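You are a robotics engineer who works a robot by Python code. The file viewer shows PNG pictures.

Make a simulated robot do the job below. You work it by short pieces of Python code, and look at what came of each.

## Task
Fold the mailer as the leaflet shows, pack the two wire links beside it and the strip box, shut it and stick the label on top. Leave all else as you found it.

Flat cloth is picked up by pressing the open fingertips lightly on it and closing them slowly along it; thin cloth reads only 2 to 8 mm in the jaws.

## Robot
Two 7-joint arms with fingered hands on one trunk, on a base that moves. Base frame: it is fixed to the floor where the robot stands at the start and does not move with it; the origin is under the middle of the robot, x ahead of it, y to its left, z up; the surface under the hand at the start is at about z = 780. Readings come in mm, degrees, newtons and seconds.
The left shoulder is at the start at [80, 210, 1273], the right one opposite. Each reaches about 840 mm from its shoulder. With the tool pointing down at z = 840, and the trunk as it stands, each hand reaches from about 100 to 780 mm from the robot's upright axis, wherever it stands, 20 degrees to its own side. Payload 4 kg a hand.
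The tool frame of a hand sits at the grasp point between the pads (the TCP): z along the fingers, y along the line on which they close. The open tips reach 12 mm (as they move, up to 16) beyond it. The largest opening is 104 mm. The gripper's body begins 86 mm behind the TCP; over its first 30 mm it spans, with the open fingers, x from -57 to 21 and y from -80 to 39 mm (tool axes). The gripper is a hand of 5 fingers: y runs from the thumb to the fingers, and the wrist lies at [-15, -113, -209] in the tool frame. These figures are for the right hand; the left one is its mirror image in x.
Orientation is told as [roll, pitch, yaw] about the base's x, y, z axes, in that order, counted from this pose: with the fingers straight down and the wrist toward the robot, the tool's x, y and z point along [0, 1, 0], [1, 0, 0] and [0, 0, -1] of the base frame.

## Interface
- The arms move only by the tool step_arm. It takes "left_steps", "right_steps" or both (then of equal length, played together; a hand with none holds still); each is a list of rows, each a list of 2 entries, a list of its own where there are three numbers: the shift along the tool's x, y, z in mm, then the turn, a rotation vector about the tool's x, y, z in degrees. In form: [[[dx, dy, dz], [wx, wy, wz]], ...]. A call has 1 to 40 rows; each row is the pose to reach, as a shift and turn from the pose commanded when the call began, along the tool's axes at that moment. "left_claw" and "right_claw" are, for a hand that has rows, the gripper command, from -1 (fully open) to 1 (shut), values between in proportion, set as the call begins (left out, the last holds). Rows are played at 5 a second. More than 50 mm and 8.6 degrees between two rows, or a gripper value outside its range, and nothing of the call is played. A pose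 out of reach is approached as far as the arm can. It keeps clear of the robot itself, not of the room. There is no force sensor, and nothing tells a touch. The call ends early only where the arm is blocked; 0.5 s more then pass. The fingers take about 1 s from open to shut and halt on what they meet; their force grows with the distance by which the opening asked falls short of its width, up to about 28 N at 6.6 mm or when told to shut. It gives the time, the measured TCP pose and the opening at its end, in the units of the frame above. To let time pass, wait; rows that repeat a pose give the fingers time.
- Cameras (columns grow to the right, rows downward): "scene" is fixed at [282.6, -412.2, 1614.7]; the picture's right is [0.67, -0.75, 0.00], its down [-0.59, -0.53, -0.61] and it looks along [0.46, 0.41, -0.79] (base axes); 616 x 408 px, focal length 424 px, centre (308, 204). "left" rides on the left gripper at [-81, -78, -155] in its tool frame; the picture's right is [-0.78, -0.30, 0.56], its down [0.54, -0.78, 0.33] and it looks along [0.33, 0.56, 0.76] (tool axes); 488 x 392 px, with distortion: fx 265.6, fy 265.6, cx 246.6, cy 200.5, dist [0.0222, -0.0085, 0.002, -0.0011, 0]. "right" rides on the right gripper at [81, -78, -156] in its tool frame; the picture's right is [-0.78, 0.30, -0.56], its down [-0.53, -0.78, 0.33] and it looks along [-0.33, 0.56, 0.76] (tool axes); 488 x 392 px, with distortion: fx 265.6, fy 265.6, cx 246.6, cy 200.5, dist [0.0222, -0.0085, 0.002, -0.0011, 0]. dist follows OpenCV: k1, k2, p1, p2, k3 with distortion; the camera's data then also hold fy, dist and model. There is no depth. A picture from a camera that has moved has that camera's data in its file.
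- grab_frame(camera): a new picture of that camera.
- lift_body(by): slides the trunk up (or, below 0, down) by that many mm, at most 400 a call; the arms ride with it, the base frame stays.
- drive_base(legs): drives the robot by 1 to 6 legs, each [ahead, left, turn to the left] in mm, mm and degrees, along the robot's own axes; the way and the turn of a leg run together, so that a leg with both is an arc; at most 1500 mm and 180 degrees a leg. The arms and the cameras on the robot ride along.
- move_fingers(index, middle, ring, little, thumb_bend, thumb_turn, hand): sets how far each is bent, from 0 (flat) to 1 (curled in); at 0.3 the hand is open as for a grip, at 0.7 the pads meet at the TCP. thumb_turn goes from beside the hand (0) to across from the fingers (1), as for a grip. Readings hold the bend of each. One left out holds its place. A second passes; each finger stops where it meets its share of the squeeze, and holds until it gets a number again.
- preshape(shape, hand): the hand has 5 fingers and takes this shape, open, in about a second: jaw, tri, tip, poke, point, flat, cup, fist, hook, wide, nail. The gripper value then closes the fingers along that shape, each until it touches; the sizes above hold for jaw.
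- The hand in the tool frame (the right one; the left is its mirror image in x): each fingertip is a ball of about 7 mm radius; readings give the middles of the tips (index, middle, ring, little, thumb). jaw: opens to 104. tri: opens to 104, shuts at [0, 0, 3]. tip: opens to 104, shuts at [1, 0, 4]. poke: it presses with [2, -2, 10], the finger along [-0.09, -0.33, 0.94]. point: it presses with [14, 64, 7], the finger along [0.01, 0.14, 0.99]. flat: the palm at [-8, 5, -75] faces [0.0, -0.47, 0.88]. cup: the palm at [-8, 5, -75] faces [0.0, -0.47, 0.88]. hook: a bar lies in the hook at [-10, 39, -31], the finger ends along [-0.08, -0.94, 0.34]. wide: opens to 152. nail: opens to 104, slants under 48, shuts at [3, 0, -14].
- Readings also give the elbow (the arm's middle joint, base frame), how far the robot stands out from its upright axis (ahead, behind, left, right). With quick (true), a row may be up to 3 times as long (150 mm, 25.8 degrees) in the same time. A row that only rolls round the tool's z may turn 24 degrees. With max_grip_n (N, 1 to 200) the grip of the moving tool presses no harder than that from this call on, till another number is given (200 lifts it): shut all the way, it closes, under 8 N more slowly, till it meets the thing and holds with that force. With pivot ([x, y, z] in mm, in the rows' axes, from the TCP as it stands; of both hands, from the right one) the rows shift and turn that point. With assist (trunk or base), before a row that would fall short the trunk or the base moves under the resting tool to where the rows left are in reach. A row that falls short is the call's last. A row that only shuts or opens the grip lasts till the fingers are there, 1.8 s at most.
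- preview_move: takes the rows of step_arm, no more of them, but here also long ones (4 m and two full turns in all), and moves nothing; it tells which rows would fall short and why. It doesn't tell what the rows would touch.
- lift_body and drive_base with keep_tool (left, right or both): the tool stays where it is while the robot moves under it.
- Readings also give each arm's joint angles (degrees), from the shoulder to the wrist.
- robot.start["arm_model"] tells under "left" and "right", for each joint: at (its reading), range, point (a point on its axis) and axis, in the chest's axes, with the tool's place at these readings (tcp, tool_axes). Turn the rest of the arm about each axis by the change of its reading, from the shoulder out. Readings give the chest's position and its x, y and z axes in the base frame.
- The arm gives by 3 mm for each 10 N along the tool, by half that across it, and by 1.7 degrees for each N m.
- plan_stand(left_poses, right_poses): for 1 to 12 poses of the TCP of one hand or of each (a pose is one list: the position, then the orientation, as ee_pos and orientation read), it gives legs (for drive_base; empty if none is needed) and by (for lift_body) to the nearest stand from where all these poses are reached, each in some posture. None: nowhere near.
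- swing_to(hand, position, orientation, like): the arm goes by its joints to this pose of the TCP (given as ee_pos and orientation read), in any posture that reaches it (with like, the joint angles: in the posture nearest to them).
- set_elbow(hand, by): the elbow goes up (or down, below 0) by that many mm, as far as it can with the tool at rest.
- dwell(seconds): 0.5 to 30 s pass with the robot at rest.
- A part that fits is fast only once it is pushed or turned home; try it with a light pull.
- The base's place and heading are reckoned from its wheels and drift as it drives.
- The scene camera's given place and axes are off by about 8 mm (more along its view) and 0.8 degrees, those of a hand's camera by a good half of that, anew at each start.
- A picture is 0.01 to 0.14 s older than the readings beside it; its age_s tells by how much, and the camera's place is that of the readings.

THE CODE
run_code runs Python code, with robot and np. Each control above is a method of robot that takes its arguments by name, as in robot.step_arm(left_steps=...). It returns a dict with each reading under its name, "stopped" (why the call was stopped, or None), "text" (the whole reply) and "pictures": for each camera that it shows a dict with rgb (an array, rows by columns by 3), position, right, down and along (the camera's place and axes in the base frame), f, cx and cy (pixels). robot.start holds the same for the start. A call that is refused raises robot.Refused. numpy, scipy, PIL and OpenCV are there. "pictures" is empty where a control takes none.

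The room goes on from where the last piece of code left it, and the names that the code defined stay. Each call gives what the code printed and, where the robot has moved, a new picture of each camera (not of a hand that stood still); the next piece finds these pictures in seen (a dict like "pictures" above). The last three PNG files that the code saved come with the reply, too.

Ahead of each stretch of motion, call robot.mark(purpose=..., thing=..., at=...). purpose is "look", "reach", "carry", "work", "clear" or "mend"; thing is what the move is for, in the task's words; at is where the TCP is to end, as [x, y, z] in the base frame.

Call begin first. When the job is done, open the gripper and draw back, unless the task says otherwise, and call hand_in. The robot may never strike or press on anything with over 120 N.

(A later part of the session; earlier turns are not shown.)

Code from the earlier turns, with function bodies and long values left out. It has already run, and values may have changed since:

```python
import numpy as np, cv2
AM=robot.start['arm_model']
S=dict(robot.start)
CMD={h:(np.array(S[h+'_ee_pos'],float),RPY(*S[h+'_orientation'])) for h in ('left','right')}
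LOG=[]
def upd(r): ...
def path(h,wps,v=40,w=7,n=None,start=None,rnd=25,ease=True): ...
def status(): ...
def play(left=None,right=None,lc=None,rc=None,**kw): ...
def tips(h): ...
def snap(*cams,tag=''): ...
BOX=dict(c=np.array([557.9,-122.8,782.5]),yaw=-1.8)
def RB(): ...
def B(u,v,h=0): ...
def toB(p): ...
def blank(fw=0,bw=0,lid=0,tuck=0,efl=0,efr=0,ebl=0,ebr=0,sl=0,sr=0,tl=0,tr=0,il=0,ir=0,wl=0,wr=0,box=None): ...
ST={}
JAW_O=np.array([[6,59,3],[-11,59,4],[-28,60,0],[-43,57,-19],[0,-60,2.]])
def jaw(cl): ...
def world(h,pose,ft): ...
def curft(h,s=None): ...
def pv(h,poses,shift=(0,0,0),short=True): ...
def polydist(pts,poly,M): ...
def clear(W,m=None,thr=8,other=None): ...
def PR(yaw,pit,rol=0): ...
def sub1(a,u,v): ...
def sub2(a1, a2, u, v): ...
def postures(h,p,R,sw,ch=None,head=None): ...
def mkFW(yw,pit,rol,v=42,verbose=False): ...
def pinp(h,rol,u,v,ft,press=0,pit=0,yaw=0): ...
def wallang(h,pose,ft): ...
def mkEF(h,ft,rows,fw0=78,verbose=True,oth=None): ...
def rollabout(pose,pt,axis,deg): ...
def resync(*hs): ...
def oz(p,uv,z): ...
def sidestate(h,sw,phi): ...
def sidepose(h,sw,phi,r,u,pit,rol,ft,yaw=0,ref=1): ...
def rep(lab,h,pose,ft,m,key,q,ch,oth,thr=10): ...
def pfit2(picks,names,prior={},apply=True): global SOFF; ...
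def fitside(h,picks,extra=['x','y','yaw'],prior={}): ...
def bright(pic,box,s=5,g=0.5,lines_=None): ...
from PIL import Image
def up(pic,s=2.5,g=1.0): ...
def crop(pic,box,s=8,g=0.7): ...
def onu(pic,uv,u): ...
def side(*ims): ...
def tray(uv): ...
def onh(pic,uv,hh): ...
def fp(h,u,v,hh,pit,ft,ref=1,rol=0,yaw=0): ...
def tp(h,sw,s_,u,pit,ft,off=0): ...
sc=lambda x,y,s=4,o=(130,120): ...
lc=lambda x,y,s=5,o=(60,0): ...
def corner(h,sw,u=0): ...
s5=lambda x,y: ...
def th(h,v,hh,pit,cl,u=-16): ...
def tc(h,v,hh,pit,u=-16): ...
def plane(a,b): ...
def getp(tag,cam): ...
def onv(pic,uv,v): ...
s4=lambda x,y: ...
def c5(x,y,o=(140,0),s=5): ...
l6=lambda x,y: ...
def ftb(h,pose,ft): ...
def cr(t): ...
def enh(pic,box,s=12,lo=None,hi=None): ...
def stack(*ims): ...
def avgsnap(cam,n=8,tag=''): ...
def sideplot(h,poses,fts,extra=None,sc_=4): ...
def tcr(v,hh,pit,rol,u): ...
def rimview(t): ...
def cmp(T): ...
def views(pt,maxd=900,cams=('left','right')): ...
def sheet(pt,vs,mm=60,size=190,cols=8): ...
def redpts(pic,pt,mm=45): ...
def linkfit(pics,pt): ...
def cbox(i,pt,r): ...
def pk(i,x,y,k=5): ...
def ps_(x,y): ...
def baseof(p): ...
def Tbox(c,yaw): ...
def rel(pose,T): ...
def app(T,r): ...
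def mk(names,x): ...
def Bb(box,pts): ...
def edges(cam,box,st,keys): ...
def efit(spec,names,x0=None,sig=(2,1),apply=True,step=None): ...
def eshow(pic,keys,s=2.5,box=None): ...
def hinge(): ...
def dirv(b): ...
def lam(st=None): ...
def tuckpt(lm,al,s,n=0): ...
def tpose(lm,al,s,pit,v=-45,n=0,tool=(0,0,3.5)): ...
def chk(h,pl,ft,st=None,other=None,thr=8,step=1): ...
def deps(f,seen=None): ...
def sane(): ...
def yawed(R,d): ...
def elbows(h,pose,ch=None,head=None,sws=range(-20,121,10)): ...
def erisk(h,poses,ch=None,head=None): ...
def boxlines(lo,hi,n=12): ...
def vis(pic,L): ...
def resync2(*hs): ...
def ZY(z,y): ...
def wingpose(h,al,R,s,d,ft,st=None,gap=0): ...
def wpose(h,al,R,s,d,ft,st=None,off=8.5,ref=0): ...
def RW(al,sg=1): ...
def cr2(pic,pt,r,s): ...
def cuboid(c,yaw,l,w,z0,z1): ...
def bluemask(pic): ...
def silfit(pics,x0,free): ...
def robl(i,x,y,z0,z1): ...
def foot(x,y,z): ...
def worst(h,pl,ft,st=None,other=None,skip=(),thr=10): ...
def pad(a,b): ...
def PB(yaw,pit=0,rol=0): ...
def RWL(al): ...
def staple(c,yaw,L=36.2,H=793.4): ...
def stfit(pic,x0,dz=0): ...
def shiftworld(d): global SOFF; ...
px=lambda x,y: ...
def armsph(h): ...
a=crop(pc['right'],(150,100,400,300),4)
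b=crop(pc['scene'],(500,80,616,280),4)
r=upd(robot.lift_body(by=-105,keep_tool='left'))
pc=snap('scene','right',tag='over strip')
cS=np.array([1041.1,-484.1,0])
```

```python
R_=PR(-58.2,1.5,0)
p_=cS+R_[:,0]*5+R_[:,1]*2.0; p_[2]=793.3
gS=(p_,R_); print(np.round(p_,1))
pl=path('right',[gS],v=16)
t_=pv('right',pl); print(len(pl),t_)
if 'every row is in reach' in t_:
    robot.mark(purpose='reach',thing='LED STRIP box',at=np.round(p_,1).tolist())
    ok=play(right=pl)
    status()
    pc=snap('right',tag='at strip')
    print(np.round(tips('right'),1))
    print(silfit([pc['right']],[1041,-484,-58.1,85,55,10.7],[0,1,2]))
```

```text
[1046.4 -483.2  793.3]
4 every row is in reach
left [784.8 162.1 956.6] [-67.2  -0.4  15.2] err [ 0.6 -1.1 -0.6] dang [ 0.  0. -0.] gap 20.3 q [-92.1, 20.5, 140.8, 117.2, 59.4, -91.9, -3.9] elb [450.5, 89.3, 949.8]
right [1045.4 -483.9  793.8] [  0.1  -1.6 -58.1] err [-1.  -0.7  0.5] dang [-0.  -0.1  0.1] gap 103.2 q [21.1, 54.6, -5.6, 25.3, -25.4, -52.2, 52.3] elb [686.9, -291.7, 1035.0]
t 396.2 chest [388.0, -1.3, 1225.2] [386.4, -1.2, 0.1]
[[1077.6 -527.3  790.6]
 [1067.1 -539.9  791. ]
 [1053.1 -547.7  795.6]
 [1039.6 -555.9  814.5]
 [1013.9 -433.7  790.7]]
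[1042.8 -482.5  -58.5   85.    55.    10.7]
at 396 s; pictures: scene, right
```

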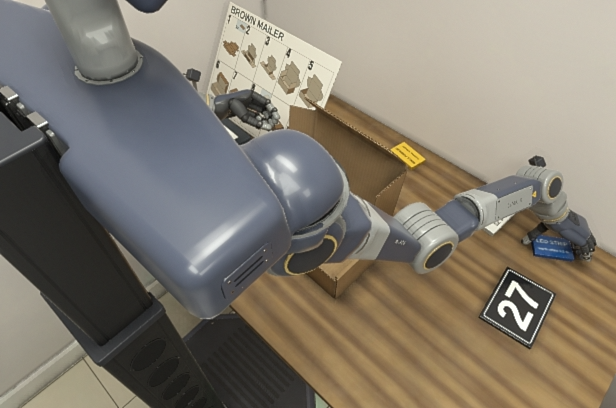

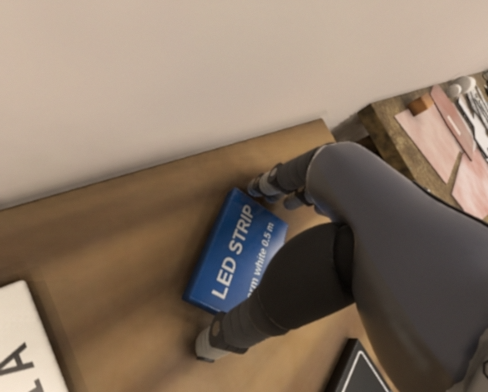

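```python
p_=gS[0]+np.array([0,0,-2.4]); gS=(p_,gS[1])
ok=play(right=[gS]*4,rc=1,max_grip_n=10)
status(); print(S['right_bend'],S['right_fingertips']); print(np.round(tips('right'),1))
pc=snap('right',tag='strip grasped')
```

```text
left [784.8 162.  956.5] [-67.2  -0.4  15.2] err [ 0.6 -1.2 -0.7] dang [ 0.  0. -0.] gap 20.3 q [-92.1, 20.5, 140.8, 117.1, 59.4, -91.9, -3.9] elb [450.5, 89.3, 949.8]
right [1047.1 -482.9  791.2] [  0.1  -1.4 -58. ] err [0.7 0.3 0.3] dang [ 0.1 -0.   0.2] gap 88.6 q [21.0, 55.0, -5.7, 24.3, -25.5, -51.6, 52.7] elb [686.4, -295.7, 1035.1]
t 397.4 chest [387.9, -1.3, 1225.2] [386.5, -1.3, 0.1]
[0.32, 0.41, 0.41, 0.4, 0.36, 0.98] [[6.5, 55.7, 4.0], [-10.8, 45.7, 3.5], [-26.5, 46.1, 0.3], [-42.3, 47.3, -13.8], [-0.3, -53.4, 2.7]]
[[1082.2 -526.8  788.6]
 [1062.2 -527.4  788.8]
 [1049.1 -536.   792. ]
 [1036.1 -545.1  806.1]
 [1018.6 -437.8  787.2]]
at 397 s; pictures: scene, right
```

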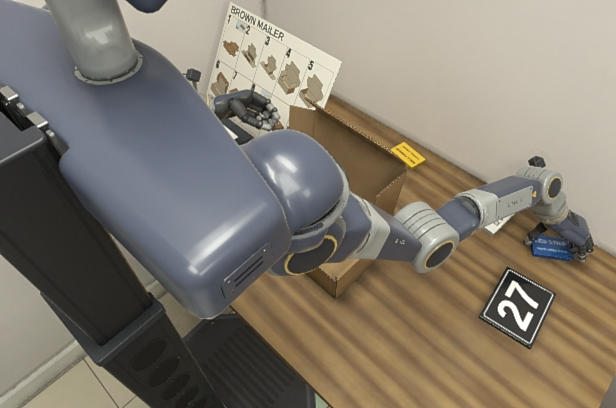

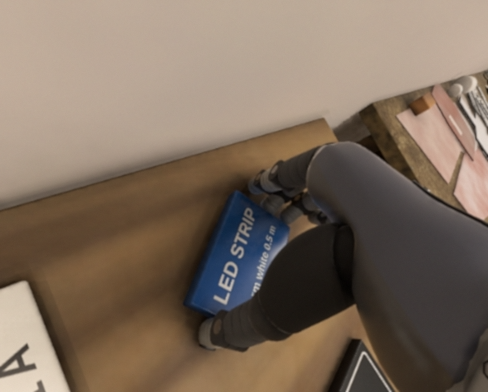

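```python
pa=[p for p in LOG if p['tag']=='at strip' and p['cam']=='right'][-1]
pb=pc['right']
pl1=[p for p in LOG if p['tag']=='after link1' and p['cam']=='right'][-1]
side(crop(pa,(200,130,340,250),5),crop(pb,(200,130,340,250),5)).save('a.png')
print(pl1['S']['right_bend'],pl1['S']['right_fingertips'])
for p in LOG[-60:]:
    if p['cam']=='right': print(p['tag'],p['S']['right_bend'],p['S']['right_fingertips'][0],p['S']['right_finger_gap'])
```

```text
[0.62, 0.63, 0.63, 0.63, 0.63, 1.0] [[6.0, 17.1, 4.1], [-11.5, 16.7, 2.6], [-27.0, 17.3, -0.1], [-42.8, 19.2, -12.5], [0.4, -18.0, 3.5]]
pre tuck [0.56, 0.56, 0.56, 0.56, 0.55, 1.0] [6.1, 25.4, 4.0] 37.1
tuck40 [0.71, 0.71, 0.71, 0.68, 0.65, 1.0] [4.7, 3.4, 2.9] 1.7
trunk up [0.71, 0.71, 0.71, 0.69, 0.65, 1.0] [5.7, 3.3, 3.0] 0.2
blocked2 [0.71, 0.71, 0.71, 0.69, 0.65, 1.0] [5.7, 3.3, 3.0] 0.2
trunk up2 [0.71, 0.71, 0.71, 0.71, 0.66, 1.0] [3.5, 3.9, 3.0] 0.2
tuck85 [0.71, 0.72, 0.72, 0.71, 0.66, 1.0] [8.4, 2.2, 3.3] 0.2
at wr [0.5, 0.5, 0.5, 0.5, 0.5, 1.0] [5.4, 33.1, 4.4] 52.1
wr90 [0.49, 0.51, 0.5, 0.5, 0.5, 1.0] [5.5, 34.8, 4.2] 52.2
wr138 [0.51, 0.5, 0.5, 0.5, 0.5, 1.0] [6.0, 31.1, 3.7] 51.6
wr rest [0.5, 0.5, 0.5, 0.5, 0.5, 1.0] [5.3, 32.4, 4.3] 52.3
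pre link2 [0.61, 0.61, 0.61, 0.61, 0.6, 1.0] [5.3, 18.4, 3.1] 24.3
link1 avg [0.61, 0.61, 0.61, 0.61, 0.6, 1.0] [5.3, 18.4, 3.1] 24.3
link2 in [0.61, 0.61, 0.61, 0.61, 0.6, 1.0] [5.3, 18.4, 3.1] 24.3
F3 [0.61, 0.61, 0.61, 0.61, 0.6, 1.0] [5.3, 18.4, 3.1] 24.3
pre link1 [0.63, 0.63, 0.62, 0.62, 0.62, 1.0] [6.0, 16.4, 4.5] 20.6
over link1 [0.63, 0.63, 0.62, 0.62, 0.62, 1.0] [6.0, 16.4, 4.5] 20.6
link1 up [0.7, 0.7, 0.71, 0.72, 0.69, 1.0] [6.0, 7.7, 4.3] 1.4
link1 down [0.7, 0.7, 0.71, 0.72, 0.7, 1.0] [5.5, 7.0, 3.9] 1.1
after link1 [0.62, 0.63, 0.63, 0.63, 0.63, 1.0] [6.0, 17.1, 4.1] 19.0
hovS [0.33, 0.3, 0.3, 0.3, 0.3, 0.97] [4.4, 53.8, 4.7] 103.2
over strip [0.33, 0.3, 0.3, 0.3, 0.3, 0.97] [4.4, 53.8, 4.7] 103.2
at strip [0.33, 0.3, 0.3, 0.3, 0.3, 0.97] [4.4, 53.8, 4.7] 103.2
strip grasped [0.32, 0.41, 0.41, 0.4, 0.36, 0.98] [6.5, 55.7, 4.0] 88.6
at 397 s; pictures: a.png
```

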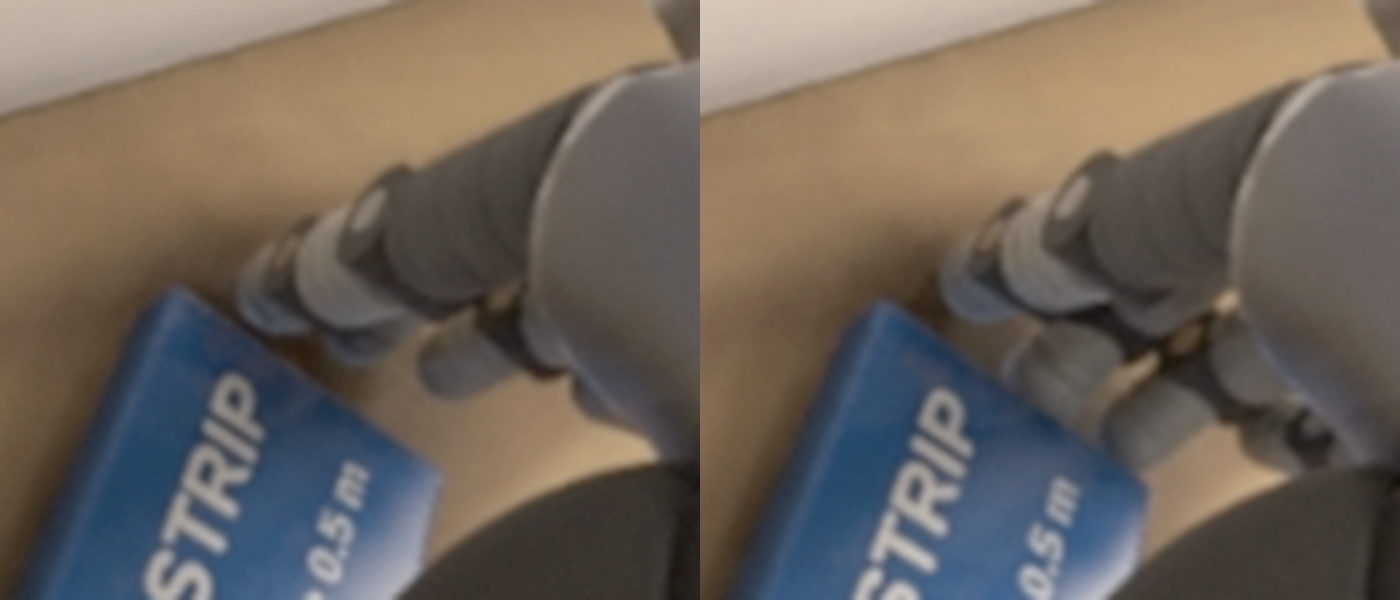

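```python
robot.mark(purpose='carry',thing='LED STRIP box',at=np.round(B(-4,-52,12),1).tolist())
pl=[(gS[0]+np.array([0,0,d]),gS[1]) for d in (1.5,4,8,16,28,42)]
ok=play(right=pl)
status(); print(S['right_bend'],S['right_fingertips'])
pc=snap('right','scene',tag='strip lifted')
crop(pc['right'],(150,130,340,380),4).save('a.png')
```

```text
left [784.8 162.  956.5] [-67.2  -0.4  15.2] err [ 0.6 -1.2 -0.7] dang [ 0.  0. -0.] gap 20.3 q [-92.1, 20.5, 140.8, 117.2, 59.4, -91.9, -3.9] elb [450.5, 89.3, 949.8]
right [1046.3 -483.   833. ] [  0.   -1.4 -58. ] err [-0.1  0.2  0.1] dang [0.1 0.1 0.2] gap 87.7 q [21.2, 54.2, -4.7, 33.7, -23.6, -59.2, 47.8] elb [678.6, -295.3, 1032.6]
t 399.1 chest [387.9, -1.3, 1225.2] [386.4, -1.2, 0.1]
[0.36, 0.4, 0.41, 0.42, 0.36, 0.98] [[6.3, 48.9, 6.7], [-11.0, 45.5, 3.9], [-27.3, 45.7, 0.5], [-41.7, 46.0, -14.5], [-0.4, -49.2, 4.0]]
at 399 s; pictures: scene, right, a.png
```

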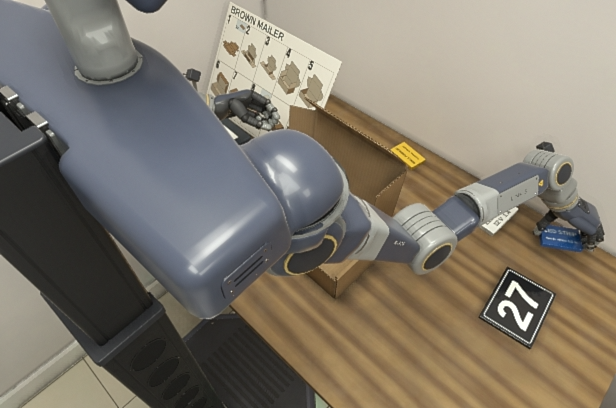

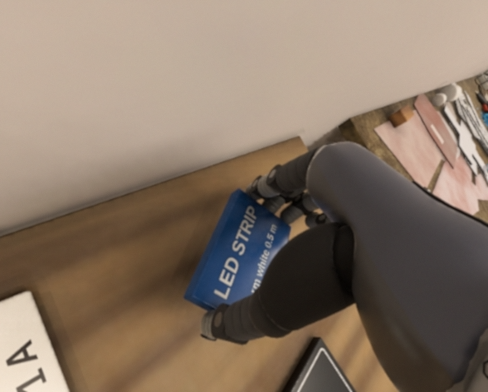

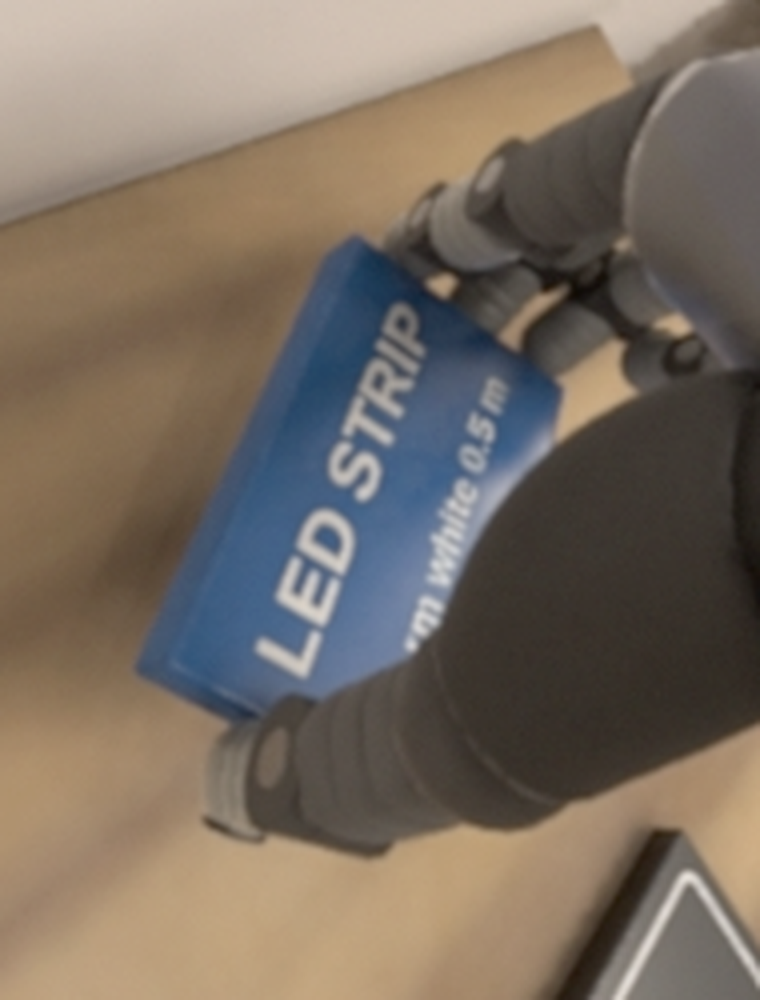

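```python
m=blank(**ST)
for n in m:
    if n[0]!='_': print(n,np.round([toB(q) for q in m[n]],0).astype(int).tolist())
print([ (i,p['tag'],p['cam']) for i,p in enumerate(LOG) if 'leaf' in p['tag']])
```

```text
base [[-86, -133, 0], [-86, 133, 0], [86, 133, 0], [86, -133, 0], [-86, -133, 0]]
slot11 [[28, 124, 0], [64, 124, 0], [64, 128, 0], [28, 128, 0], [28, 124, 0]]
slot1-1 [[-28, 124, 0], [-64, 124, 0], [-64, 128, 0], [-28, 128, 0], [-28, 124, 0]]
slot-11 [[28, -124, 0], [64, -124, 0], [64, -128, 0], [28, -128, 0], [28, -124, 0]]
slot-1-1 [[-28, -124, 0], [-64, -124, 0], [-64, -128, 0], [-28, -128, 0], [-28, -124, 0]]
fw [[-86, -128, 0], [-91, -128, 86], [-91, -11, 86], [-91, -8, 78], [-91, 0, 75], [-91, 8, 78], [-91, 11, 86], [-91, 128, 86], [-86, 128, 0], [-86, -128, 0]]
bw [[86, -128, 0], [93, -128, 88], [93, 128, 88], [86, 128, 0], [86, -128, 0]]
lid [[93, -121, 88], [113, -121, 255], [113, 121, 255], [93, 121, 88], [93, -121, 88]]
tuck [[113, -117, 255], [73, -117, 305], [66, -112, 314], [63, -100, 318], [63, 100, 318], [66, 112, 314], [73, 117, 305], [113, 117, 255], [113, -117, 255]]
efl [[-86, 128, 3], [-5, 129, 8], [-9, 129, 75], [-31, 129, 86], [-91, 128, 83], [-86, 128, 3]]
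ebl [[86, 128, 3], [5, 128, 9], [10, 128, 76], [33, 128, 88], [93, 128, 84], [86, 128, 3]]
wl [[93, 121, 90], [94, 137, 92], [96, 163, 108], [98, 183, 133], [102, 200, 161], [109, 200, 222], [112, 121, 248], [93, 121, 90]]
sl [[-88, 133, 0], [-88, 133, 90], [88, 133, 90], [88, 133, 0], [-88, 133, 0]]
tl [[-83, 133, 90], [-83, 126, 90], [83, 126, 90], [83, 133, 90], [-83, 133, 90]]
il [[-83, 126, 90], [-80, 126, 3], [80, 126, 3], [83, 127, 90], [-83, 126, 90]]
efr [[-86, -128, 3], [-5, -128, 8], [-9, -128, 75], [-31, -128, 86], [-91, -128, 83], [-86, -128, 3]]
ebr [[86, -128, 3], [5, -128, 9], [10, -128, 76], [33, -128, 88], [93, -128, 84], [86, -128, 3]]
wr [[93, -121, 90], [78, -120, 94], [54, -117, 113], [37, -115, 140], [24, -113, 170], [31, -113, 232], [112, -121, 248], [93, -121, 90]]
sr [[-88, -133, 0], [-88, -133, 90], [88, -133, 90], [88, -133, 0], [-88, -133, 0]]
tr [[-83, -133, 90], [-83, -126, 90], [83, -127, 90], [83, -133, 90], [-83, -133, 90]]
ir [[-83, -127, 90], [-80, -126, 3], [80, -126, 3], [83, -127, 90], [-83, -127, 90]]
(fw=0, bw=0, lid=0, tuck=0, efl=0, efr=0, ebl=0, ebr=0, sl=0, sr=0, tl=0, tr=0, il=0, ir=0, wl=0, wr=0, box=None)
[]
at 399 s; pictures: none, as the robot has not moved
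```

```python
vs=views((885,280,860),maxd=600)
print([(i,round(d),np.round(uv).astype(int).tolist()) for i,d,uv in vs])
sheet((885,280,860),vs[-24:],mm=170,size=240,cols=6).save('a.png')
```

```text
[(297, 594, [32, 312]), (311, 308, [97, 197])]
at 399 s; pictures: a.png
```

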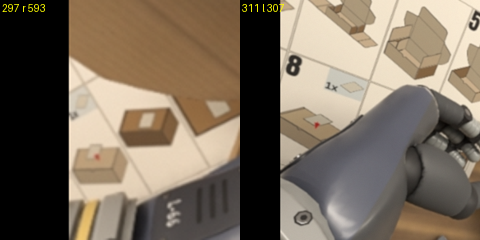

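```python
vs=views((885,350,860),maxd=1100)
print([(i,round(d),np.round(uv).astype(int).tolist()) for i,d,uv in vs])
sc=[i for i,p in enumerate(LOG) if p['cam']=='scene']
print(sc[:10])
a=crop(LOG[sc[0]],(200,0,350,150),6)
b=Image.fromarray(LOG[311]['rgb']).resize((976,784),Image.BICUBIC)
side(a,b).save('a.png')
```

```text
[(2, 639, [138, 170]), (37, 772, [101, 214]), (39, 751, [59, 193]), (40, 951, [266, 37]), (43, 776, [54, 185]), (46, 773, [25, 222]), (47, 968, [283, 17]), (50, 809, [311, 93]), (52, 782, [61, 176]), (62, 795, [329, 76]), (65, 814, [349, 73]), (68, 834, [363, 76]), (74, 789, [335, 60]), (77, 835, [370, 292]), (80, 905, [316, 280]), (101, 823, [428, 115]), (119, 1046, [415, 42]), (125, 941, [442, 24]), (133, 765, [25, 167]), (141, 1028, [421, 138]), (144, 893, [390, 175]), (147, 828, [424, 167]), (150, 796, [464, 159]), (168, 804, [444, 168]), (174, 797, [408, 192]), (180, 856, [345, 214]), (183, 791, [378, 210]), (186, 769, [451, 171]), (189, 753, [489, 159]), (195, 670, [483, 122]), (200, 729, [20, 221]), (228, 767, [489, 145]), (231, 773, [424, 181]), (236, 789, [378, 209]), (238, 769, [454, 161]), (240, 772, [483, 145]), (246, 781, [470, 148]), (252, 795, [436, 171]), (254, 797, [371, 173]), (258, 795, [373, 169]), (260, 794, [372, 172]), (267, 706, [355, 78]), (270, 725, [346, 383]), (297, 651, [2, 329]), (300, 712, [3, 313]), (311, 321, [13, 174])]
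[0, 4, 7, 10, 13, 16, 19, 22, 25, 28]
at 399 s; pictures: a.png
```

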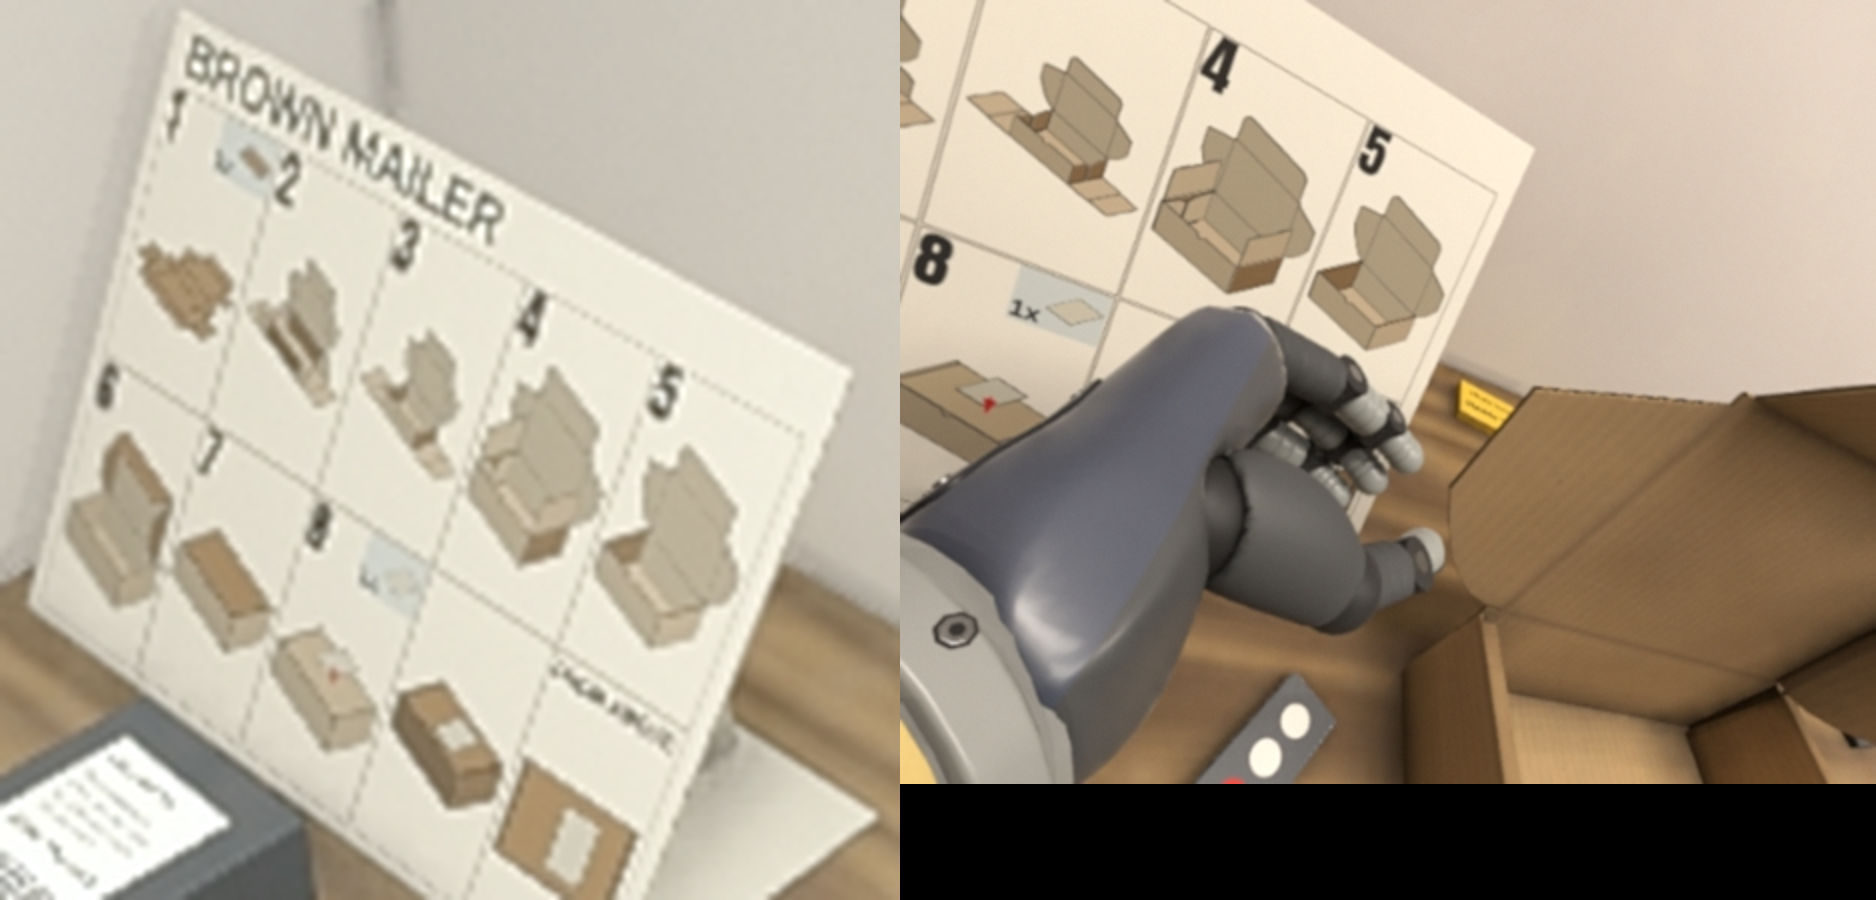

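```python
ftW=jaw(0)
def sumr(h,pose,ch):
    o={}
    for sw in range(-40,121,10):
        for q,mg,E,W in postures(h,*pose,sw,ch,0):
            if mg>3 and q[5]<0: o.setdefault('+' if q[1]>0 else '-',[]).append(sw)
    return {k_:(min(v),max(v),len(v)) for k_,v in o.items()}
LW=[wpose('left',al,RWL(al),64,54,ftW,ST)[0] for al in (0,70,143)]
ftP=jaw(-1)
pinR=pinp('right',0,-4,-52,ftP)
for bx in (130,170,210,250,290):
    ch=[bx+1,0,1330]
    print(bx,'wing',[sumr('left',p,ch) for p in LW])
    P_=(B(-4,-52,12),PB(5,1.5,0))
    print('    place',sumr('right',P_,ch),erisk('right',[P_],ch,0))
    for pit in (40,55,70,85):
        P_=(np.array([662,323,854.]),PR(-4.8,pit,0)); P2=(B(-50,0,92),PB(0,pit,0))
        print('    label',pit,sumr('left',P_,ch),sumr('left',P2,ch))
```

```text
130 wing [{'+': (-40, 120, 15)}, {'+': (-40, 120, 16)}, {'+': (-40, 120, 17)}]
    place {'+': (-40, 120, 17)} (131, 'cabinet', 20, [301.0, -249.0, 1047.0])
    label 40 {'+': (-40, 110, 9), '-': (10, 100, 7)} {'-': (-40, -10, 4), '+': (-20, 120, 15)}
    label 55 {'+': (-40, 0, 6), '-': (10, 30, 3)} {'-': (-40, -20, 3), '+': (-30, 120, 16)}
    label 70 {'+': (-40, 60, 8)} {'+': (-20, 120, 15)}
    label 85 {} {}
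170 wing [{'+': (-40, 120, 16)}, {'+': (-40, 120, 17), '-': (-20, 40, 6)}, {'+': (-40, 120, 14), '-': (-40, -10, 4)}]
    place {'+': (-40, 120, 17)} (120, 'cabinet', 20, [305.0, -262.0, 1040.0])
    label 40 {'+': (-40, 100, 6), '-': (-20, 120, 12)} {'-': (-40, -10, 4), '+': (0, 120, 13)}
    label 55 {'+': (-40, -20, 3), '-': (-10, 30, 5)} {'-': (-40, -10, 4), '+': (0, 110, 12)}
    label 70 {'+': (-40, 60, 7), '-': (10, 20, 2)} {'-': (-30, -20, 2), '+': (-20, 120, 15)}
    label 85 {} {}
210 wing [{'+': (-40, 120, 16)}, {'+': (-40, 110, 11), '-': (-40, 60, 11)}, {'-': (-40, 10, 6), '+': (70, 110, 5)}]
    place {'-': (-40, 10, 5), '+': (-40, 120, 16)} (116, 'cabinet', 20, [312.0, -275.0, 1038.0])
    label 40 {'+': (-40, -30, 2), '-': (-20, 120, 12)} {'-': (-40, -10, 4), '+': (0, 110, 12)}
    label 55 {'+': (-40, -30, 2), '-': (-20, 120, 8)} {'-': (-40, -10, 4), '+': (10, 110, 11)}
    label 70 {'+': (-40, 0, 5), '-': (10, 30, 3)} {'-': (-40, -20, 3), '+': (-20, 110, 14)}
    label 85 {} {}
250 wing [{'+': (-40, 120, 17), '-': (10, 60, 6)}, {'+': (-40, 100, 7), '-': (-40, 70, 12)}, {'-': (-40, 0, 5), '+': (70, 100, 4)}]
    place {'-': (-40, 30, 8), '+': (20, 110, 10)} (117, 'cabinet', 20, [320.0, -289.0, 1041.0])
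    label 40 {'-': (-20, 120, 11)} {'-': (-40, 0, 5), '+': (10, 110, 11)}
    label 55 {'-': (-20, 120, 8)} {'-': (-40, -10, 4), '+': (0, 110, 12)}
    label 70 {'+': (-40, -30, 2), '-': (-10, 40, 6)} {'-': (-40, -10, 4), '+': (0, 90, 10)}
    label 85 {} {}
290 wing [{'+': (-40, 110, 11), '-': (-40, 80, 12)}, {'-': (-40, 80, 13), '+': (60, 80, 3)}, {'-': (-40, 0, 5), '+': (70, 90, 3)}]
    place {'-': (-40, 40, 9), '+': (30, 100, 8)} (120, 'cabinet', 10, [311.0, -272.0, 1042.0])
    label 40 {'-': (-20, 120, 11)} {'-': (-40, 0, 5), '+': (10, 110, 11)}
    label 55 {'-': (-10, 50, 7)} {'-': (-40, 0, 5), '+': (10, 70, 7)}
    label 70 {'+': (-40, -40, 1), '-': (-10, 50, 7)} {'-': (-40, -10, 4), '+': (0, 60, 7)}
    label 85 {'+': (0, 110, 8), '-': (20, 110, 6)} {}
at 399 s; pictures: none, as the robot has not moved
```

```python
robot.mark(purpose='carry',thing='LED STRIP box',at=np.round(B(-4,-52,12),1).tolist())
r=upd(robot.lift_body(by=105,keep_tool='left'))
status()
if not r['stopped'] and S['chest position'][2]>1320 and abs(S['right_finger_gap']-87.7)<3:
    r=upd(robot.drive_base(legs=[[-256,0,0]],keep_tool='left'))
    status()
resync2()
pc=snap('scene','left','right',tag='back with strip')
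```

```text
left [785.4 163.8 956.5] [-67.2  -0.4  15.2] err [ 1.2  0.6 -0.7] dang [ 0.  0. -0.] gap 20.3 q [-91.7, 22.3, 146.5, 98.1, 60.4, -86.9, -24.7] elb [452.8, 79.2, 1062.1]
right [1046.1 -482.6  936.5] [ -0.1  -1.4 -58. ] err [ -0.3   0.6 103.6] dang [0.  0.1 0.2] gap 87.0 q [21.1, 54.2, -4.9, 33.3, -23.6, -59.0, 48.0] elb [679.1, -293.4, 1140.5]
t 401.3 chest [389.1, -2.4, 1331.5] [386.4, -1.2, 0.1]
left [789.  163.9 956.9] [-67.2  -0.3  15.2] err [ 4.8  0.7 -0.3] dang [ 0.   0.1 -0. ] gap 20.3 q [-104.4, -13.7, 113.1, 78.3, 84.0, -46.4, -6.0] elb [328.4, 274.6, 1033.7]
right [ 908.7 -483.1  938.4] [ -0.1  -1.4 -58.1] err [-137.7    0.1  105.5] dang [0.  0.1 0.1] gap 88.2 q [21.1, 54.2, -4.9, 33.6, -23.6, -59.2, 47.9] elb [548.2, -298.4, 1136.8]
t 404.8 chest [253.6, -1.5, 1329.3] [246.9, -2.1, 0.1]
left [-1.8 -0.5  0.1] 0.14 [1. 1.]
right [-0.9  0.1  0. ] 0.29 [1. 1.]
at 405 s; pictures: scene, right, left
```

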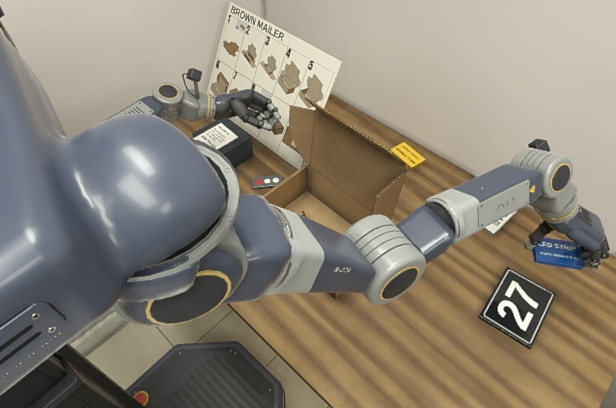

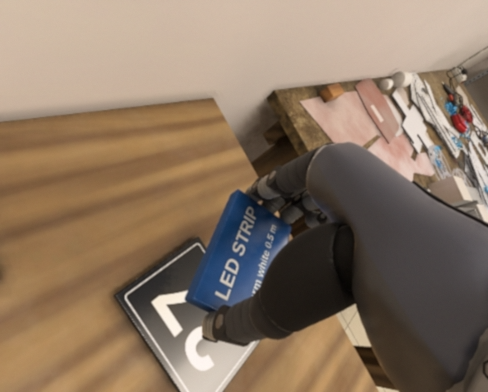

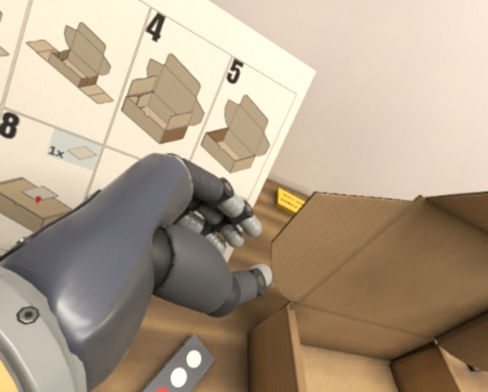

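```python
print(r['text'][:500])
print(AM['left']['range'])
for bx in (247,200,170,130):
    print('base',bx)
    for sw in range(-30,100,10):
        o=[(np.round(q).astype(int).tolist(),round(mg),np.round(E).astype(int).tolist()) for q,mg,E,W in postures('left',*CMD['left'],sw,[bx+2,-1.5,1330],0) if q[5]<0]
        print('  ',sw,o)
```

```text
clock: 404.8
left_ee_pos: [789.0, 163.9, 956.9]
left_orientation: [-67.2, -0.3, 15.2]
left_finger_gap: 20.3
left_shape: jaw
left_bend: [0.62, 0.62, 0.62, 0.62, 0.62, 1.0]
left_fingertips: [[-5.5, 17.1, 4.2], [11.3, 18.4, 4.0], [26.8, 18.4, -0.3], [41.5, 20.1, -11.3], [0.2, -19.2, 3.5]]
left_joint angles: [-104.4, -13.7, 113.1, 78.3, 84.0, -46.4, -6.0]
left_elbow: [328.4, 274.6, 1033.7]
right_ee_pos: [908.7, -483.1, 938.4]
right_orientation: [-0.1, -1.4, -58.1]
right_finger_gap: 88.2
right_shape:
[[-107.0, 107.0], [-66.0, 124.0], [-147.0, 147.0], [2.0, 147.0], [-164.0, 164.0], [-115.0, 115.0], [-172.0, 172.0]]
base 247
   -30 [([-49, 25, 92, 82, 49, -73, -18], 42, [399, 129, 1050]), ([133, -17, -91, 81, 56, -74, -19], -26, [399, 129, 1050])]
   -20 [([-48, 18, 84, 81, 55, -68, -15], 47, [378, 155, 1039]), ([135, -11, -100, 81, 63, -68, -15], -28, [378, 155, 1039])]
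   -10 [([-40, 12, 69, 80, 62, -62, -11], 53, [360, 185, 1032]), ([147, -4, -118, 82, 69, -63, -12], -40, [360, 185, 1032])]
   0 [([16, 8, 6, 77, 71, -57, -9], 58, [345, 217, 1030]), ([-151, 0, 172, 85, 72, -57, -9], -44, [345, 217, 1030])]
   10 [([76, 12, -63, 79, 82, -51, -7], 31, [334, 250, 1032]), ([-97, -4, 111, 83, 75, -51, -7], 10, [334, 250, 1032])]
   20 [([87, 18, -81, 80, 90, -45, -6], 20, [328, 284, 1039]), ([-89, -11, 96, 82, 82, -44, -6], 18, [328, 284, 1039])]
   30 [([89, 25, -90, 81, 97, -39, -6], 18, [326, 318, 1050]), ([-88, -17, 88, 81, 90, -38, -6], 19, [326, 318, 1050])]
   40 [([88, 32, -97, 81, 106, -32, -7], 19, [329, 350, 1064]), ([-90, -24, 82, 81, 99, -32, -7], 17, [329, 350, 1064])]
   50 [([86, 38, -102, 81, 118, -27, -11], 21, [336, 380, 1083]), ([-92, -31, 77, 81, 110, -26, -12], 15, [336, 380, 1083])]
   60 [([83, 45, -108, 82, 133, -21, -19], 24, [347, 406, 1103]), ([-95, -37, 72, 80, 126, -21, -20], 12, [347, 406, 1103])]
   70 [([80, 51, -113, 82, 154, -17, -34], 10, [362, 428, 1127]), ([-99, -44, 67, 80, 148, -17, -35], 8, [362, 428, 1127])]
   80 [([77, 57, -118, 82, -177, -15, -55], -13, [381, 445, 1151]), ([-102, -50, 62, 80, 177, -15, -57], -13, [381, 445, 1151])]
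   90 [([72, 63, -123, 83, -148, -17, -77], 16, [402, 457, 1177]), ([-107, -56, 57, 79, -154, -17, -79], 0, [402, 457, 1177])]
base 200
   -30 [([-31, 28, 73, 71, 48, -68, -18], 47, [385, 148, 1055]), ([151, -20, -111, 72, 56, -69, -18], -44, [385, 148, 1055])]
   -20 [([-24, 22, 58, 70, 55, -64, -14], 51, [367, 173, 1045]), ([159, -15, -126, 73, 62, -64, -15], -52, [367, 173, 1045])]
   -10 [([-9, 18, 35, 68, 63, -59, -12], 56, [352, 200, 1039]), ([175, -10, -150, 74, 68, -59, -12], -68, [352, 200, 1039])]
   0 [([17, 16, 2, 68, 72, -54, -9], 61, [341, 230, 1037]), ([-159, -9, 178, 75, 73, -54, -9], -52, [341, 230, 1037])]
   10 [([43, 18, -32, 68, 82, -49, -8], 64, [332, 261, 1039]), ([-134, -10, 145, 75, 78, -48, -8], -27, [332, 261, 1039])]
   20 [([59, 22, -56, 69, 91, -43, -7], 48, [327, 292, 1045]), ([-119, -15, 123, 74, 85, -43, -7], -12, [327, 292, 1045])]
   30 [([66, 28, -71, 70, 100, -38, -7], 41, [326, 322, 1055]), ([-111, -20, 109, 73, 93, -37, -7], -4, [326, 322, 1055])]
   40 [([70, 34, -82, 70, 110, -32, -9], 37, [329, 350, 1069]), ([-108, -26, 98, 72, 102, -32, -9], -1, [329, 350, 1069])]
   50 [([71, 40, -91, 71, 122, -27, -13], 36, [336, 376, 1087]), ([-108, -32, 90, 72, 114, -27, -13], -1, [336, 376, 1087])]
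   60 [([70, 46, -98, 71, 137, -23, -20], 27, [346, 399, 1107]), ([-109, -38, 83, 71, 130, -22, -21], -2, [346, 399, 1107])]
   70 [([69, 52, -105, 72, 157, -19, -33], 7, [359, 418, 1129]), ([-110, -44, 76, 71, 150, -19, -34], -3, [359, 418, 1129])]
   80 [([66, 58, -112, 72, -179, -18, -50], -15, [376, 432, 1152]), ([-113, -50, 70, 70, 175, -18, -52], -11, [376, 432, 1152])]
   90 [([63, 63, -118, 73, -154, -19, -68], 10, [394, 441, 1177]), ([-116, -56, 63, 70, -160, -19, -69], -9, [394, 441, 1177])]
base 170
   -30 [([-22, 31, 63, 63, 48, -65, -18], 50, [377, 161, 1062]), ([160, -23, -122, 66, 55, -66, -19], -53, [377, 161, 1062])]
   -20 [([-14, 26, 47, 62, 55, -61, -15], 54, [362, 184, 1052]), ([168, -19, -137, 66, 62, -62, -16], -61, [362, 184, 1052])]
   -10 [([-1, 23, 26, 61, 64, -57, -13], 58, [349, 210, 1046]), ([-178, -15, -158, 67, 68, -57, -13], -71, [349, 210, 1046])]
   0 [([16, 22, 1, 60, 73, -52, -11], 58, [339, 237, 1044]), ([-161, -14, 178, 68, 74, -52, -11], -54, [339, 237, 1044])]
   10 [([33, 23, -24, 60, 83, -47, -9], 58, [332, 265, 1046]), ([-144, -15, 154, 68, 80, -47, -9], -37, [332, 265, 1046])]
   20 [([46, 26, -45, 61, 92, -42, -9], 59, [328, 294, 1052]), ([-132, -19, 135, 67, 87, -42, -9], -25, [328, 294, 1052])]
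   30 [([54, 31, -61, 62, 102, -38, -9], 53, [327, 321, 1062]), ([-124, -23, 120, 66, 95, -37, -9], -17, [327, 321, 1062])]
   40 [([59, 36, -74, 62, 113, -33, -11], 48, [330, 347, 1075]), ([-119, -28, 108, 66, 105, -32, -11], -12, [330, 347, 1075])]
   50 [([61, 41, -84, 63, 125, -28, -15], 39, [336, 371, 1092]), ([-117, -34, 98, 65, 118, -28, -16], -10, [336, 371, 1092])]
   60 [([62, 47, -93, 64, 140, -24, -22], 24, [345, 391, 1111]), ([-117, -39, 90, 64, 133, -24, -23], -10, [345, 391, 1111])]
   70 [([61, 52, -100, 64, 159, -21, -33], 5, [357, 408, 1132]), ([-118, -45, 82, 64, 152, -21, -34], -11, [357, 408, 1132])]
   80 [([59, 58, -108, 65, -180, -20, -47], -16, [371, 420, 1154]), ([-119, -50, 75, 63, 173, -20, -48], -12, [371, 420, 1154])]
   90 [([57, 63, -115, 65, -158, -21, -61], 6, [388, 428, 1177]), ([-122, -56, 68, 63, -164, -21, -63], -15, [388, 428, 1177])]
base 130
   -30 [([-11, 36, 52, 51, 48, -61, -20], 49, [368, 180, 1076]), ([170, -29, -133, 55, 56, -61, -21], -63, [368, 180, 1076])]
   -20 [([-5, 33, 37, 50, 57, -57, -18], 48, [356, 200, 1068]), ([177, -25, -148, 56, 63, -58, -18], -70, [356, 200, 1068])]
   -10 [([4, 31, 20, 49, 66, -54, -16], 47, [346, 222, 1063]), ([-174, -23, -164, 56, 70, -54, -16], -67, [346, 222, 1063])]
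   0 [([15, 30, 1, 49, 75, -50, -14], 47, [338, 245, 1061]), ([-163, -23, 179, 56, 76, -50, -14], -56, [338, 245, 1061])]
   10 [([25, 31, -18, 49, 85, -46, -13], 47, [333, 269, 1063]), ([-153, -23, 161, 56, 83, -46, -13], -46, [333, 269, 1063])]
   20 [([34, 33, -35, 49, 96, -42, -13], 47, [330, 294, 1068]), ([-144, -25, 145, 56, 91, -42, -13], -37, [330, 294, 1068])]
   30 [([41, 36, -51, 50, 106, -38, -14], 48, [330, 317, 1076]), ([-137, -29, 131, 55, 100, -37, -14], -30, [330, 317, 1076])]
   40 [([46, 40, -64, 51, 118, -34, -16], 46, [332, 339, 1088]), ([-133, -32, 119, 55, 111, -33, -16], -26, [332, 339, 1088])]
   50 [([49, 44, -75, 51, 131, -30, -20], 33, [337, 358, 1102]), ([-130, -37, 108, 54, 123, -30, -20], -23, [337, 358, 1102])]
   60 [([50, 49, -85, 52, 145, -27, -26], 19, [345, 375, 1119]), ([-129, -42, 99, 54, 137, -27, -27], -22, [345, 375, 1119])]
   70 [([51, 54, -94, 52, 161, -25, -33], 3, [354, 389, 1137]), ([-128, -46, 90, 53, 153, -25, -35], -21, [354, 389, 1137])]
   80 [([50, 59, -103, 53, 179, -24, -43], -15, [366, 398, 1157]), ([-129, -51, 82, 52, 171, -24, -45], -22, [366, 398, 1157])]
   90 [([49, 63, -111, 54, -163, -24, -53], 1, [379, 404, 1177]), ([-130, -55, 74, 52, -170, -24, -55], -23, [379, 404, 1177])]
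at 405 s; pictures: none, as the robot has not moved
```

```python
sane()
pL=pc['left']
print('before:',BOX)
old=LOG[311]
efit([(old,['wl','lid','inL','inB','rimL'])],['x','y'],apply=False)
efit([(pL,['wl','lid','inL','inB','rimL'])],['x','y'],apply=False)
efit([(pL,['wl','lid','inL','inB','rimL'])],['x','y','yaw','lid'],apply=False)
print(silfit([pc['right']],[908,-484,-58.1,85,55,10.7],[0,1,2]) if False else '')
eshow(pL,['wl','lid','inL','inB','rimL','rimR','inR','wr','tuck'],2.5,None).save('a.png')
```

```text
before: {'c': array([699.32, -62.5 , 782.5 ]), 'yaw': -3.0, 'tilt': (0, 0)}
[702.6 -63.5 782.5] -3.0 {} score 171.3
[701.3 -62.4 782.5] -3.0 {} score 169.7
[701.5 -61.7 782.5] -3.4 {'lid': np.float64(-1.0)} score 172.5
at 405 s; pictures: a.png
```

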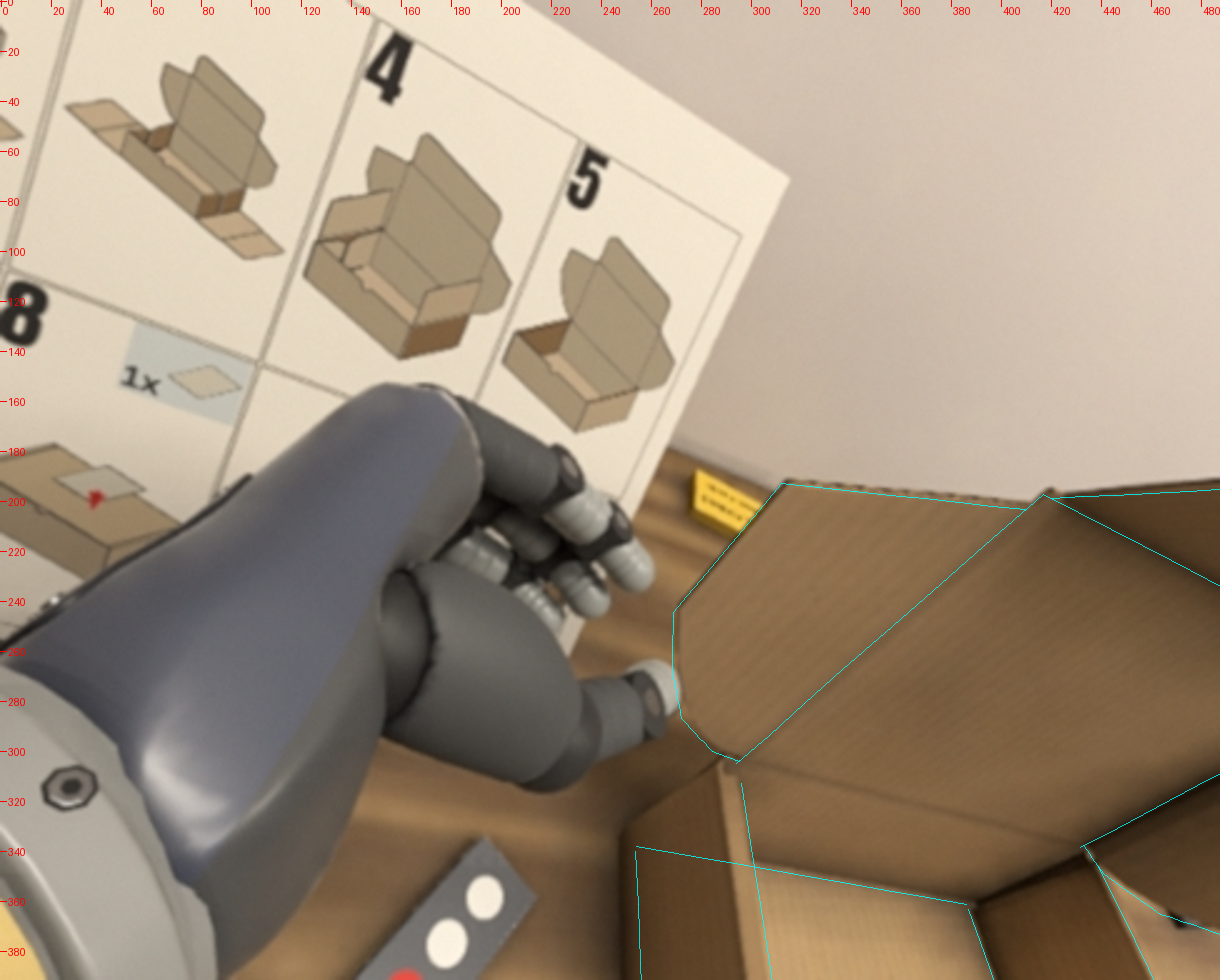

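```python
BOX['c']=np.array([700.0,-62.0,782.5])
ftS=curft('right')
Rp=PB(5,1.5,0)
pP=B(-4,-52,14.3)
w=[(np.array([790,-385,930.]),PR(-42,1.5,0)),(np.array([680,-300,915.]),PR(-25,1.5,0)),(B(-42,-165,124),PB(-6,1.5,0)),(B(-24,-62,118),PB(4,1.5,0)),(B(-8,-52,70),Rp),(B(-4,-52,40),Rp)]
pl=path('right',w,v=38,w=6,rnd=22)
print(len(pl),pv('right',pl))
oth=world('left',CMD['left'],curft('left'))
print(worst('right',pl,ftS,other=oth,thr=25))
print(erisk('right',pl[::2]))
# strip corners in tool frame
sc=np.array([[x,y,z] for x in(-33,23) for y in(-43,43) for z in(0,12)],float)
m=blank(**ST)
best={}
for i,(p,R) in enumerate(pl):
    t,_=np.meshgrid(np.linspace(0,1,6),[0]);pts=np.array([[x,y,12] for x in np.linspace(-33,23,6) for y in np.linspace(-43,43,8)])@R.T+p
    for n in m:
        if n[0]=='_' or n.startswith('slot'): continue
        d=polydist(pts,m[n],m['_'+n]).min()
        if d<30 and (n not in best or d<best[n][0]): best[n]=(round(d),i)
print(best)
for p in pl[::3]: print(np.round(toB(p[0])),sumr('right',p,S['chest position']))
print(worst('right',[(pP,Rp)],jaw(-1),other=oth,thr=25))
```

```text
19 every row is in reach
{'ring-wr': (-6.0, 14), 'middle-wr': (2.0, 13), 'little-wr': (3.0, 15), 'index-wr': (5.0, 13), 'palm-wr': (7.0, 16), 'thumb-fw': (18.0, 15), 'thumb-sr': (19.0, 12), 'thumb-tr': (19.0, 12), 'thumb-ir': (19.0, 13), 'middle-tr': (20.0, 13)}
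(103, 'cabinet', 20, [257.0, -289.0, 1049.0])
{'sr': (18, 13), 'tr': (18, 14), 'ir': (18, 14), 'fw': (26, 12), 'efr': (23, 13), 'ebr': (28, 14), 'base': (27, 18)}
[ 210. -395.  155.] {'+': (-40, 120, 17)}
[ 146. -347.  150.] {'+': (-40, 120, 17)}
[  69. -291.  142.] {'+': (-40, 120, 17), '-': (30, 60, 4)}
[ -13. -227.  131.] {'-': (-40, 80, 13), '+': (-40, 120, 10)}
[ -39. -146.  123.] {'-': (-40, 70, 12), '+': (40, 120, 9)}
[-22. -63. 110.] {'-': (-40, 40, 9), '+': (20, 120, 11)}
[ -4. -52.  40.] {'-': (-40, 30, 8), '+': (20, 110, 10)}
{'thumb-base': (1.0, 0), 'middle-base': (3.0, 0), 'index-base': (4.0, 0), 'thumb-TABLE2': (4.0, 0), 'middle-TABLE2': (6.0, 0), 'index-TABLE2': (7.0, 0), 'ring-base': (7.0, 0), 'ring-TABLE2': (10.0, 0), 'thumb-fw': (13.0, 0), 'palm-tr': (18.0, 0)}
at 405 s; pictures: scene
```

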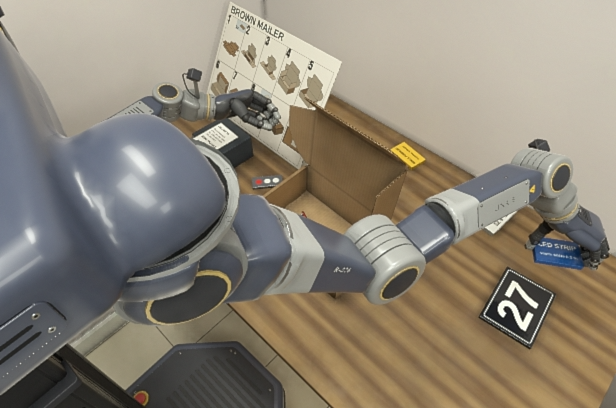

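```python
pP=B(-4,-46,14.3)
w=[(np.array([785,-390,930.]),PR(-42,1.5,0)),(np.array([655,-310,915.]),PR(-25,1.5,0)),(B(-66,-160,126),PB(-6,1.5,0)),(B(-60,-50,124),PB(4,1.5,0)),(B(-10,-44,108),Rp),(B(-4,-46,45),Rp)]
pl=path('right',w,v=38,w=6,rnd=22)
print(len(pl),pv('right',pl))
print(worst('right',pl,ftS,other=oth,thr=25))
print(erisk('right',pl[::1]))
best={}
for i,(p,R) in enumerate(pl):
    pts=np.array([[x,y,12] for x in np.linspace(-33,23,6) for y in np.linspace(-43,43,8)])@R.T+p
    for n in m:
        if n[0]=='_' or n.startswith('slot'): continue
        d=polydist(pts,m[n],m['_'+n]).min()
        if d<30 and (n not in best or d<best[n][0]): best[n]=(round(d),i)
print(best)
for p in pl[8:]: print(np.round(toB(p[0])),erisk('right',[p]))
```

```text
21 every row is in reach
{'palm-wr': (14.0, 18), 'thumb-fw': (18.0, 16), 'little-wr': (18.0, 18), 'middle-wr': (20.0, 14), 'index-tr': (23.0, 13), 'index-ir': (23.0, 13), 'index-sr': (25.0, 13), 'ring-wr': (25.0, 14)}
(103, 'cabinet', 10, [264.0, -285.0, 1046.0])
{'fw': (20, 16), 'sr': (23, 14), 'tr': (22, 14), 'ir': (22, 14), 'efr': (27, 14)}
[   6. -271.  137.] (105, 'cabinet', 20, [292.0, -288.0, 1042.0])
[ -24. -252.  133.] (104, 'cabinet', 20, [258.0, -281.0, 1047.0])
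[ -42. -224.  131.] (110, 'cabinet', 20, [238.0, -281.0, 1053.0])
[ -54. -192.  128.] (112, 'cabinet', 20, [227.0, -288.0, 1058.0])
[ -64. -161.  126.] (114, 'cabinet', 20, [225.0, -299.0, 1063.0])
[ -64. -127.  125.] (111, 'cabinet', 20, [241.0, -313.0, 1062.0])
[-62. -95. 125.] (107, 'cabinet', 20, [264.0, -322.0, 1059.0])
[-60. -65. 124.] (103, 'cabinet', 10, [264.0, -285.0, 1046.0])
[-46. -49. 119.] (105, 'cabinet', 10, [283.0, -279.0, 1041.0])
[-22. -45. 110.] (112, 'cabinet', 10, [301.0, -268.0, 1036.0])
[ -9. -45.  93.] (117, 'cabinet', 10, [308.0, -264.0, 1035.0])
[ -6. -45.  69.] (117, 'cabinet', 10, [306.0, -263.0, 1035.0])
[ -4. -46.  45.] (117, 'cabinet', 10, [306.0, -261.0, 1034.0])
at 405 s; pictures: scene
```

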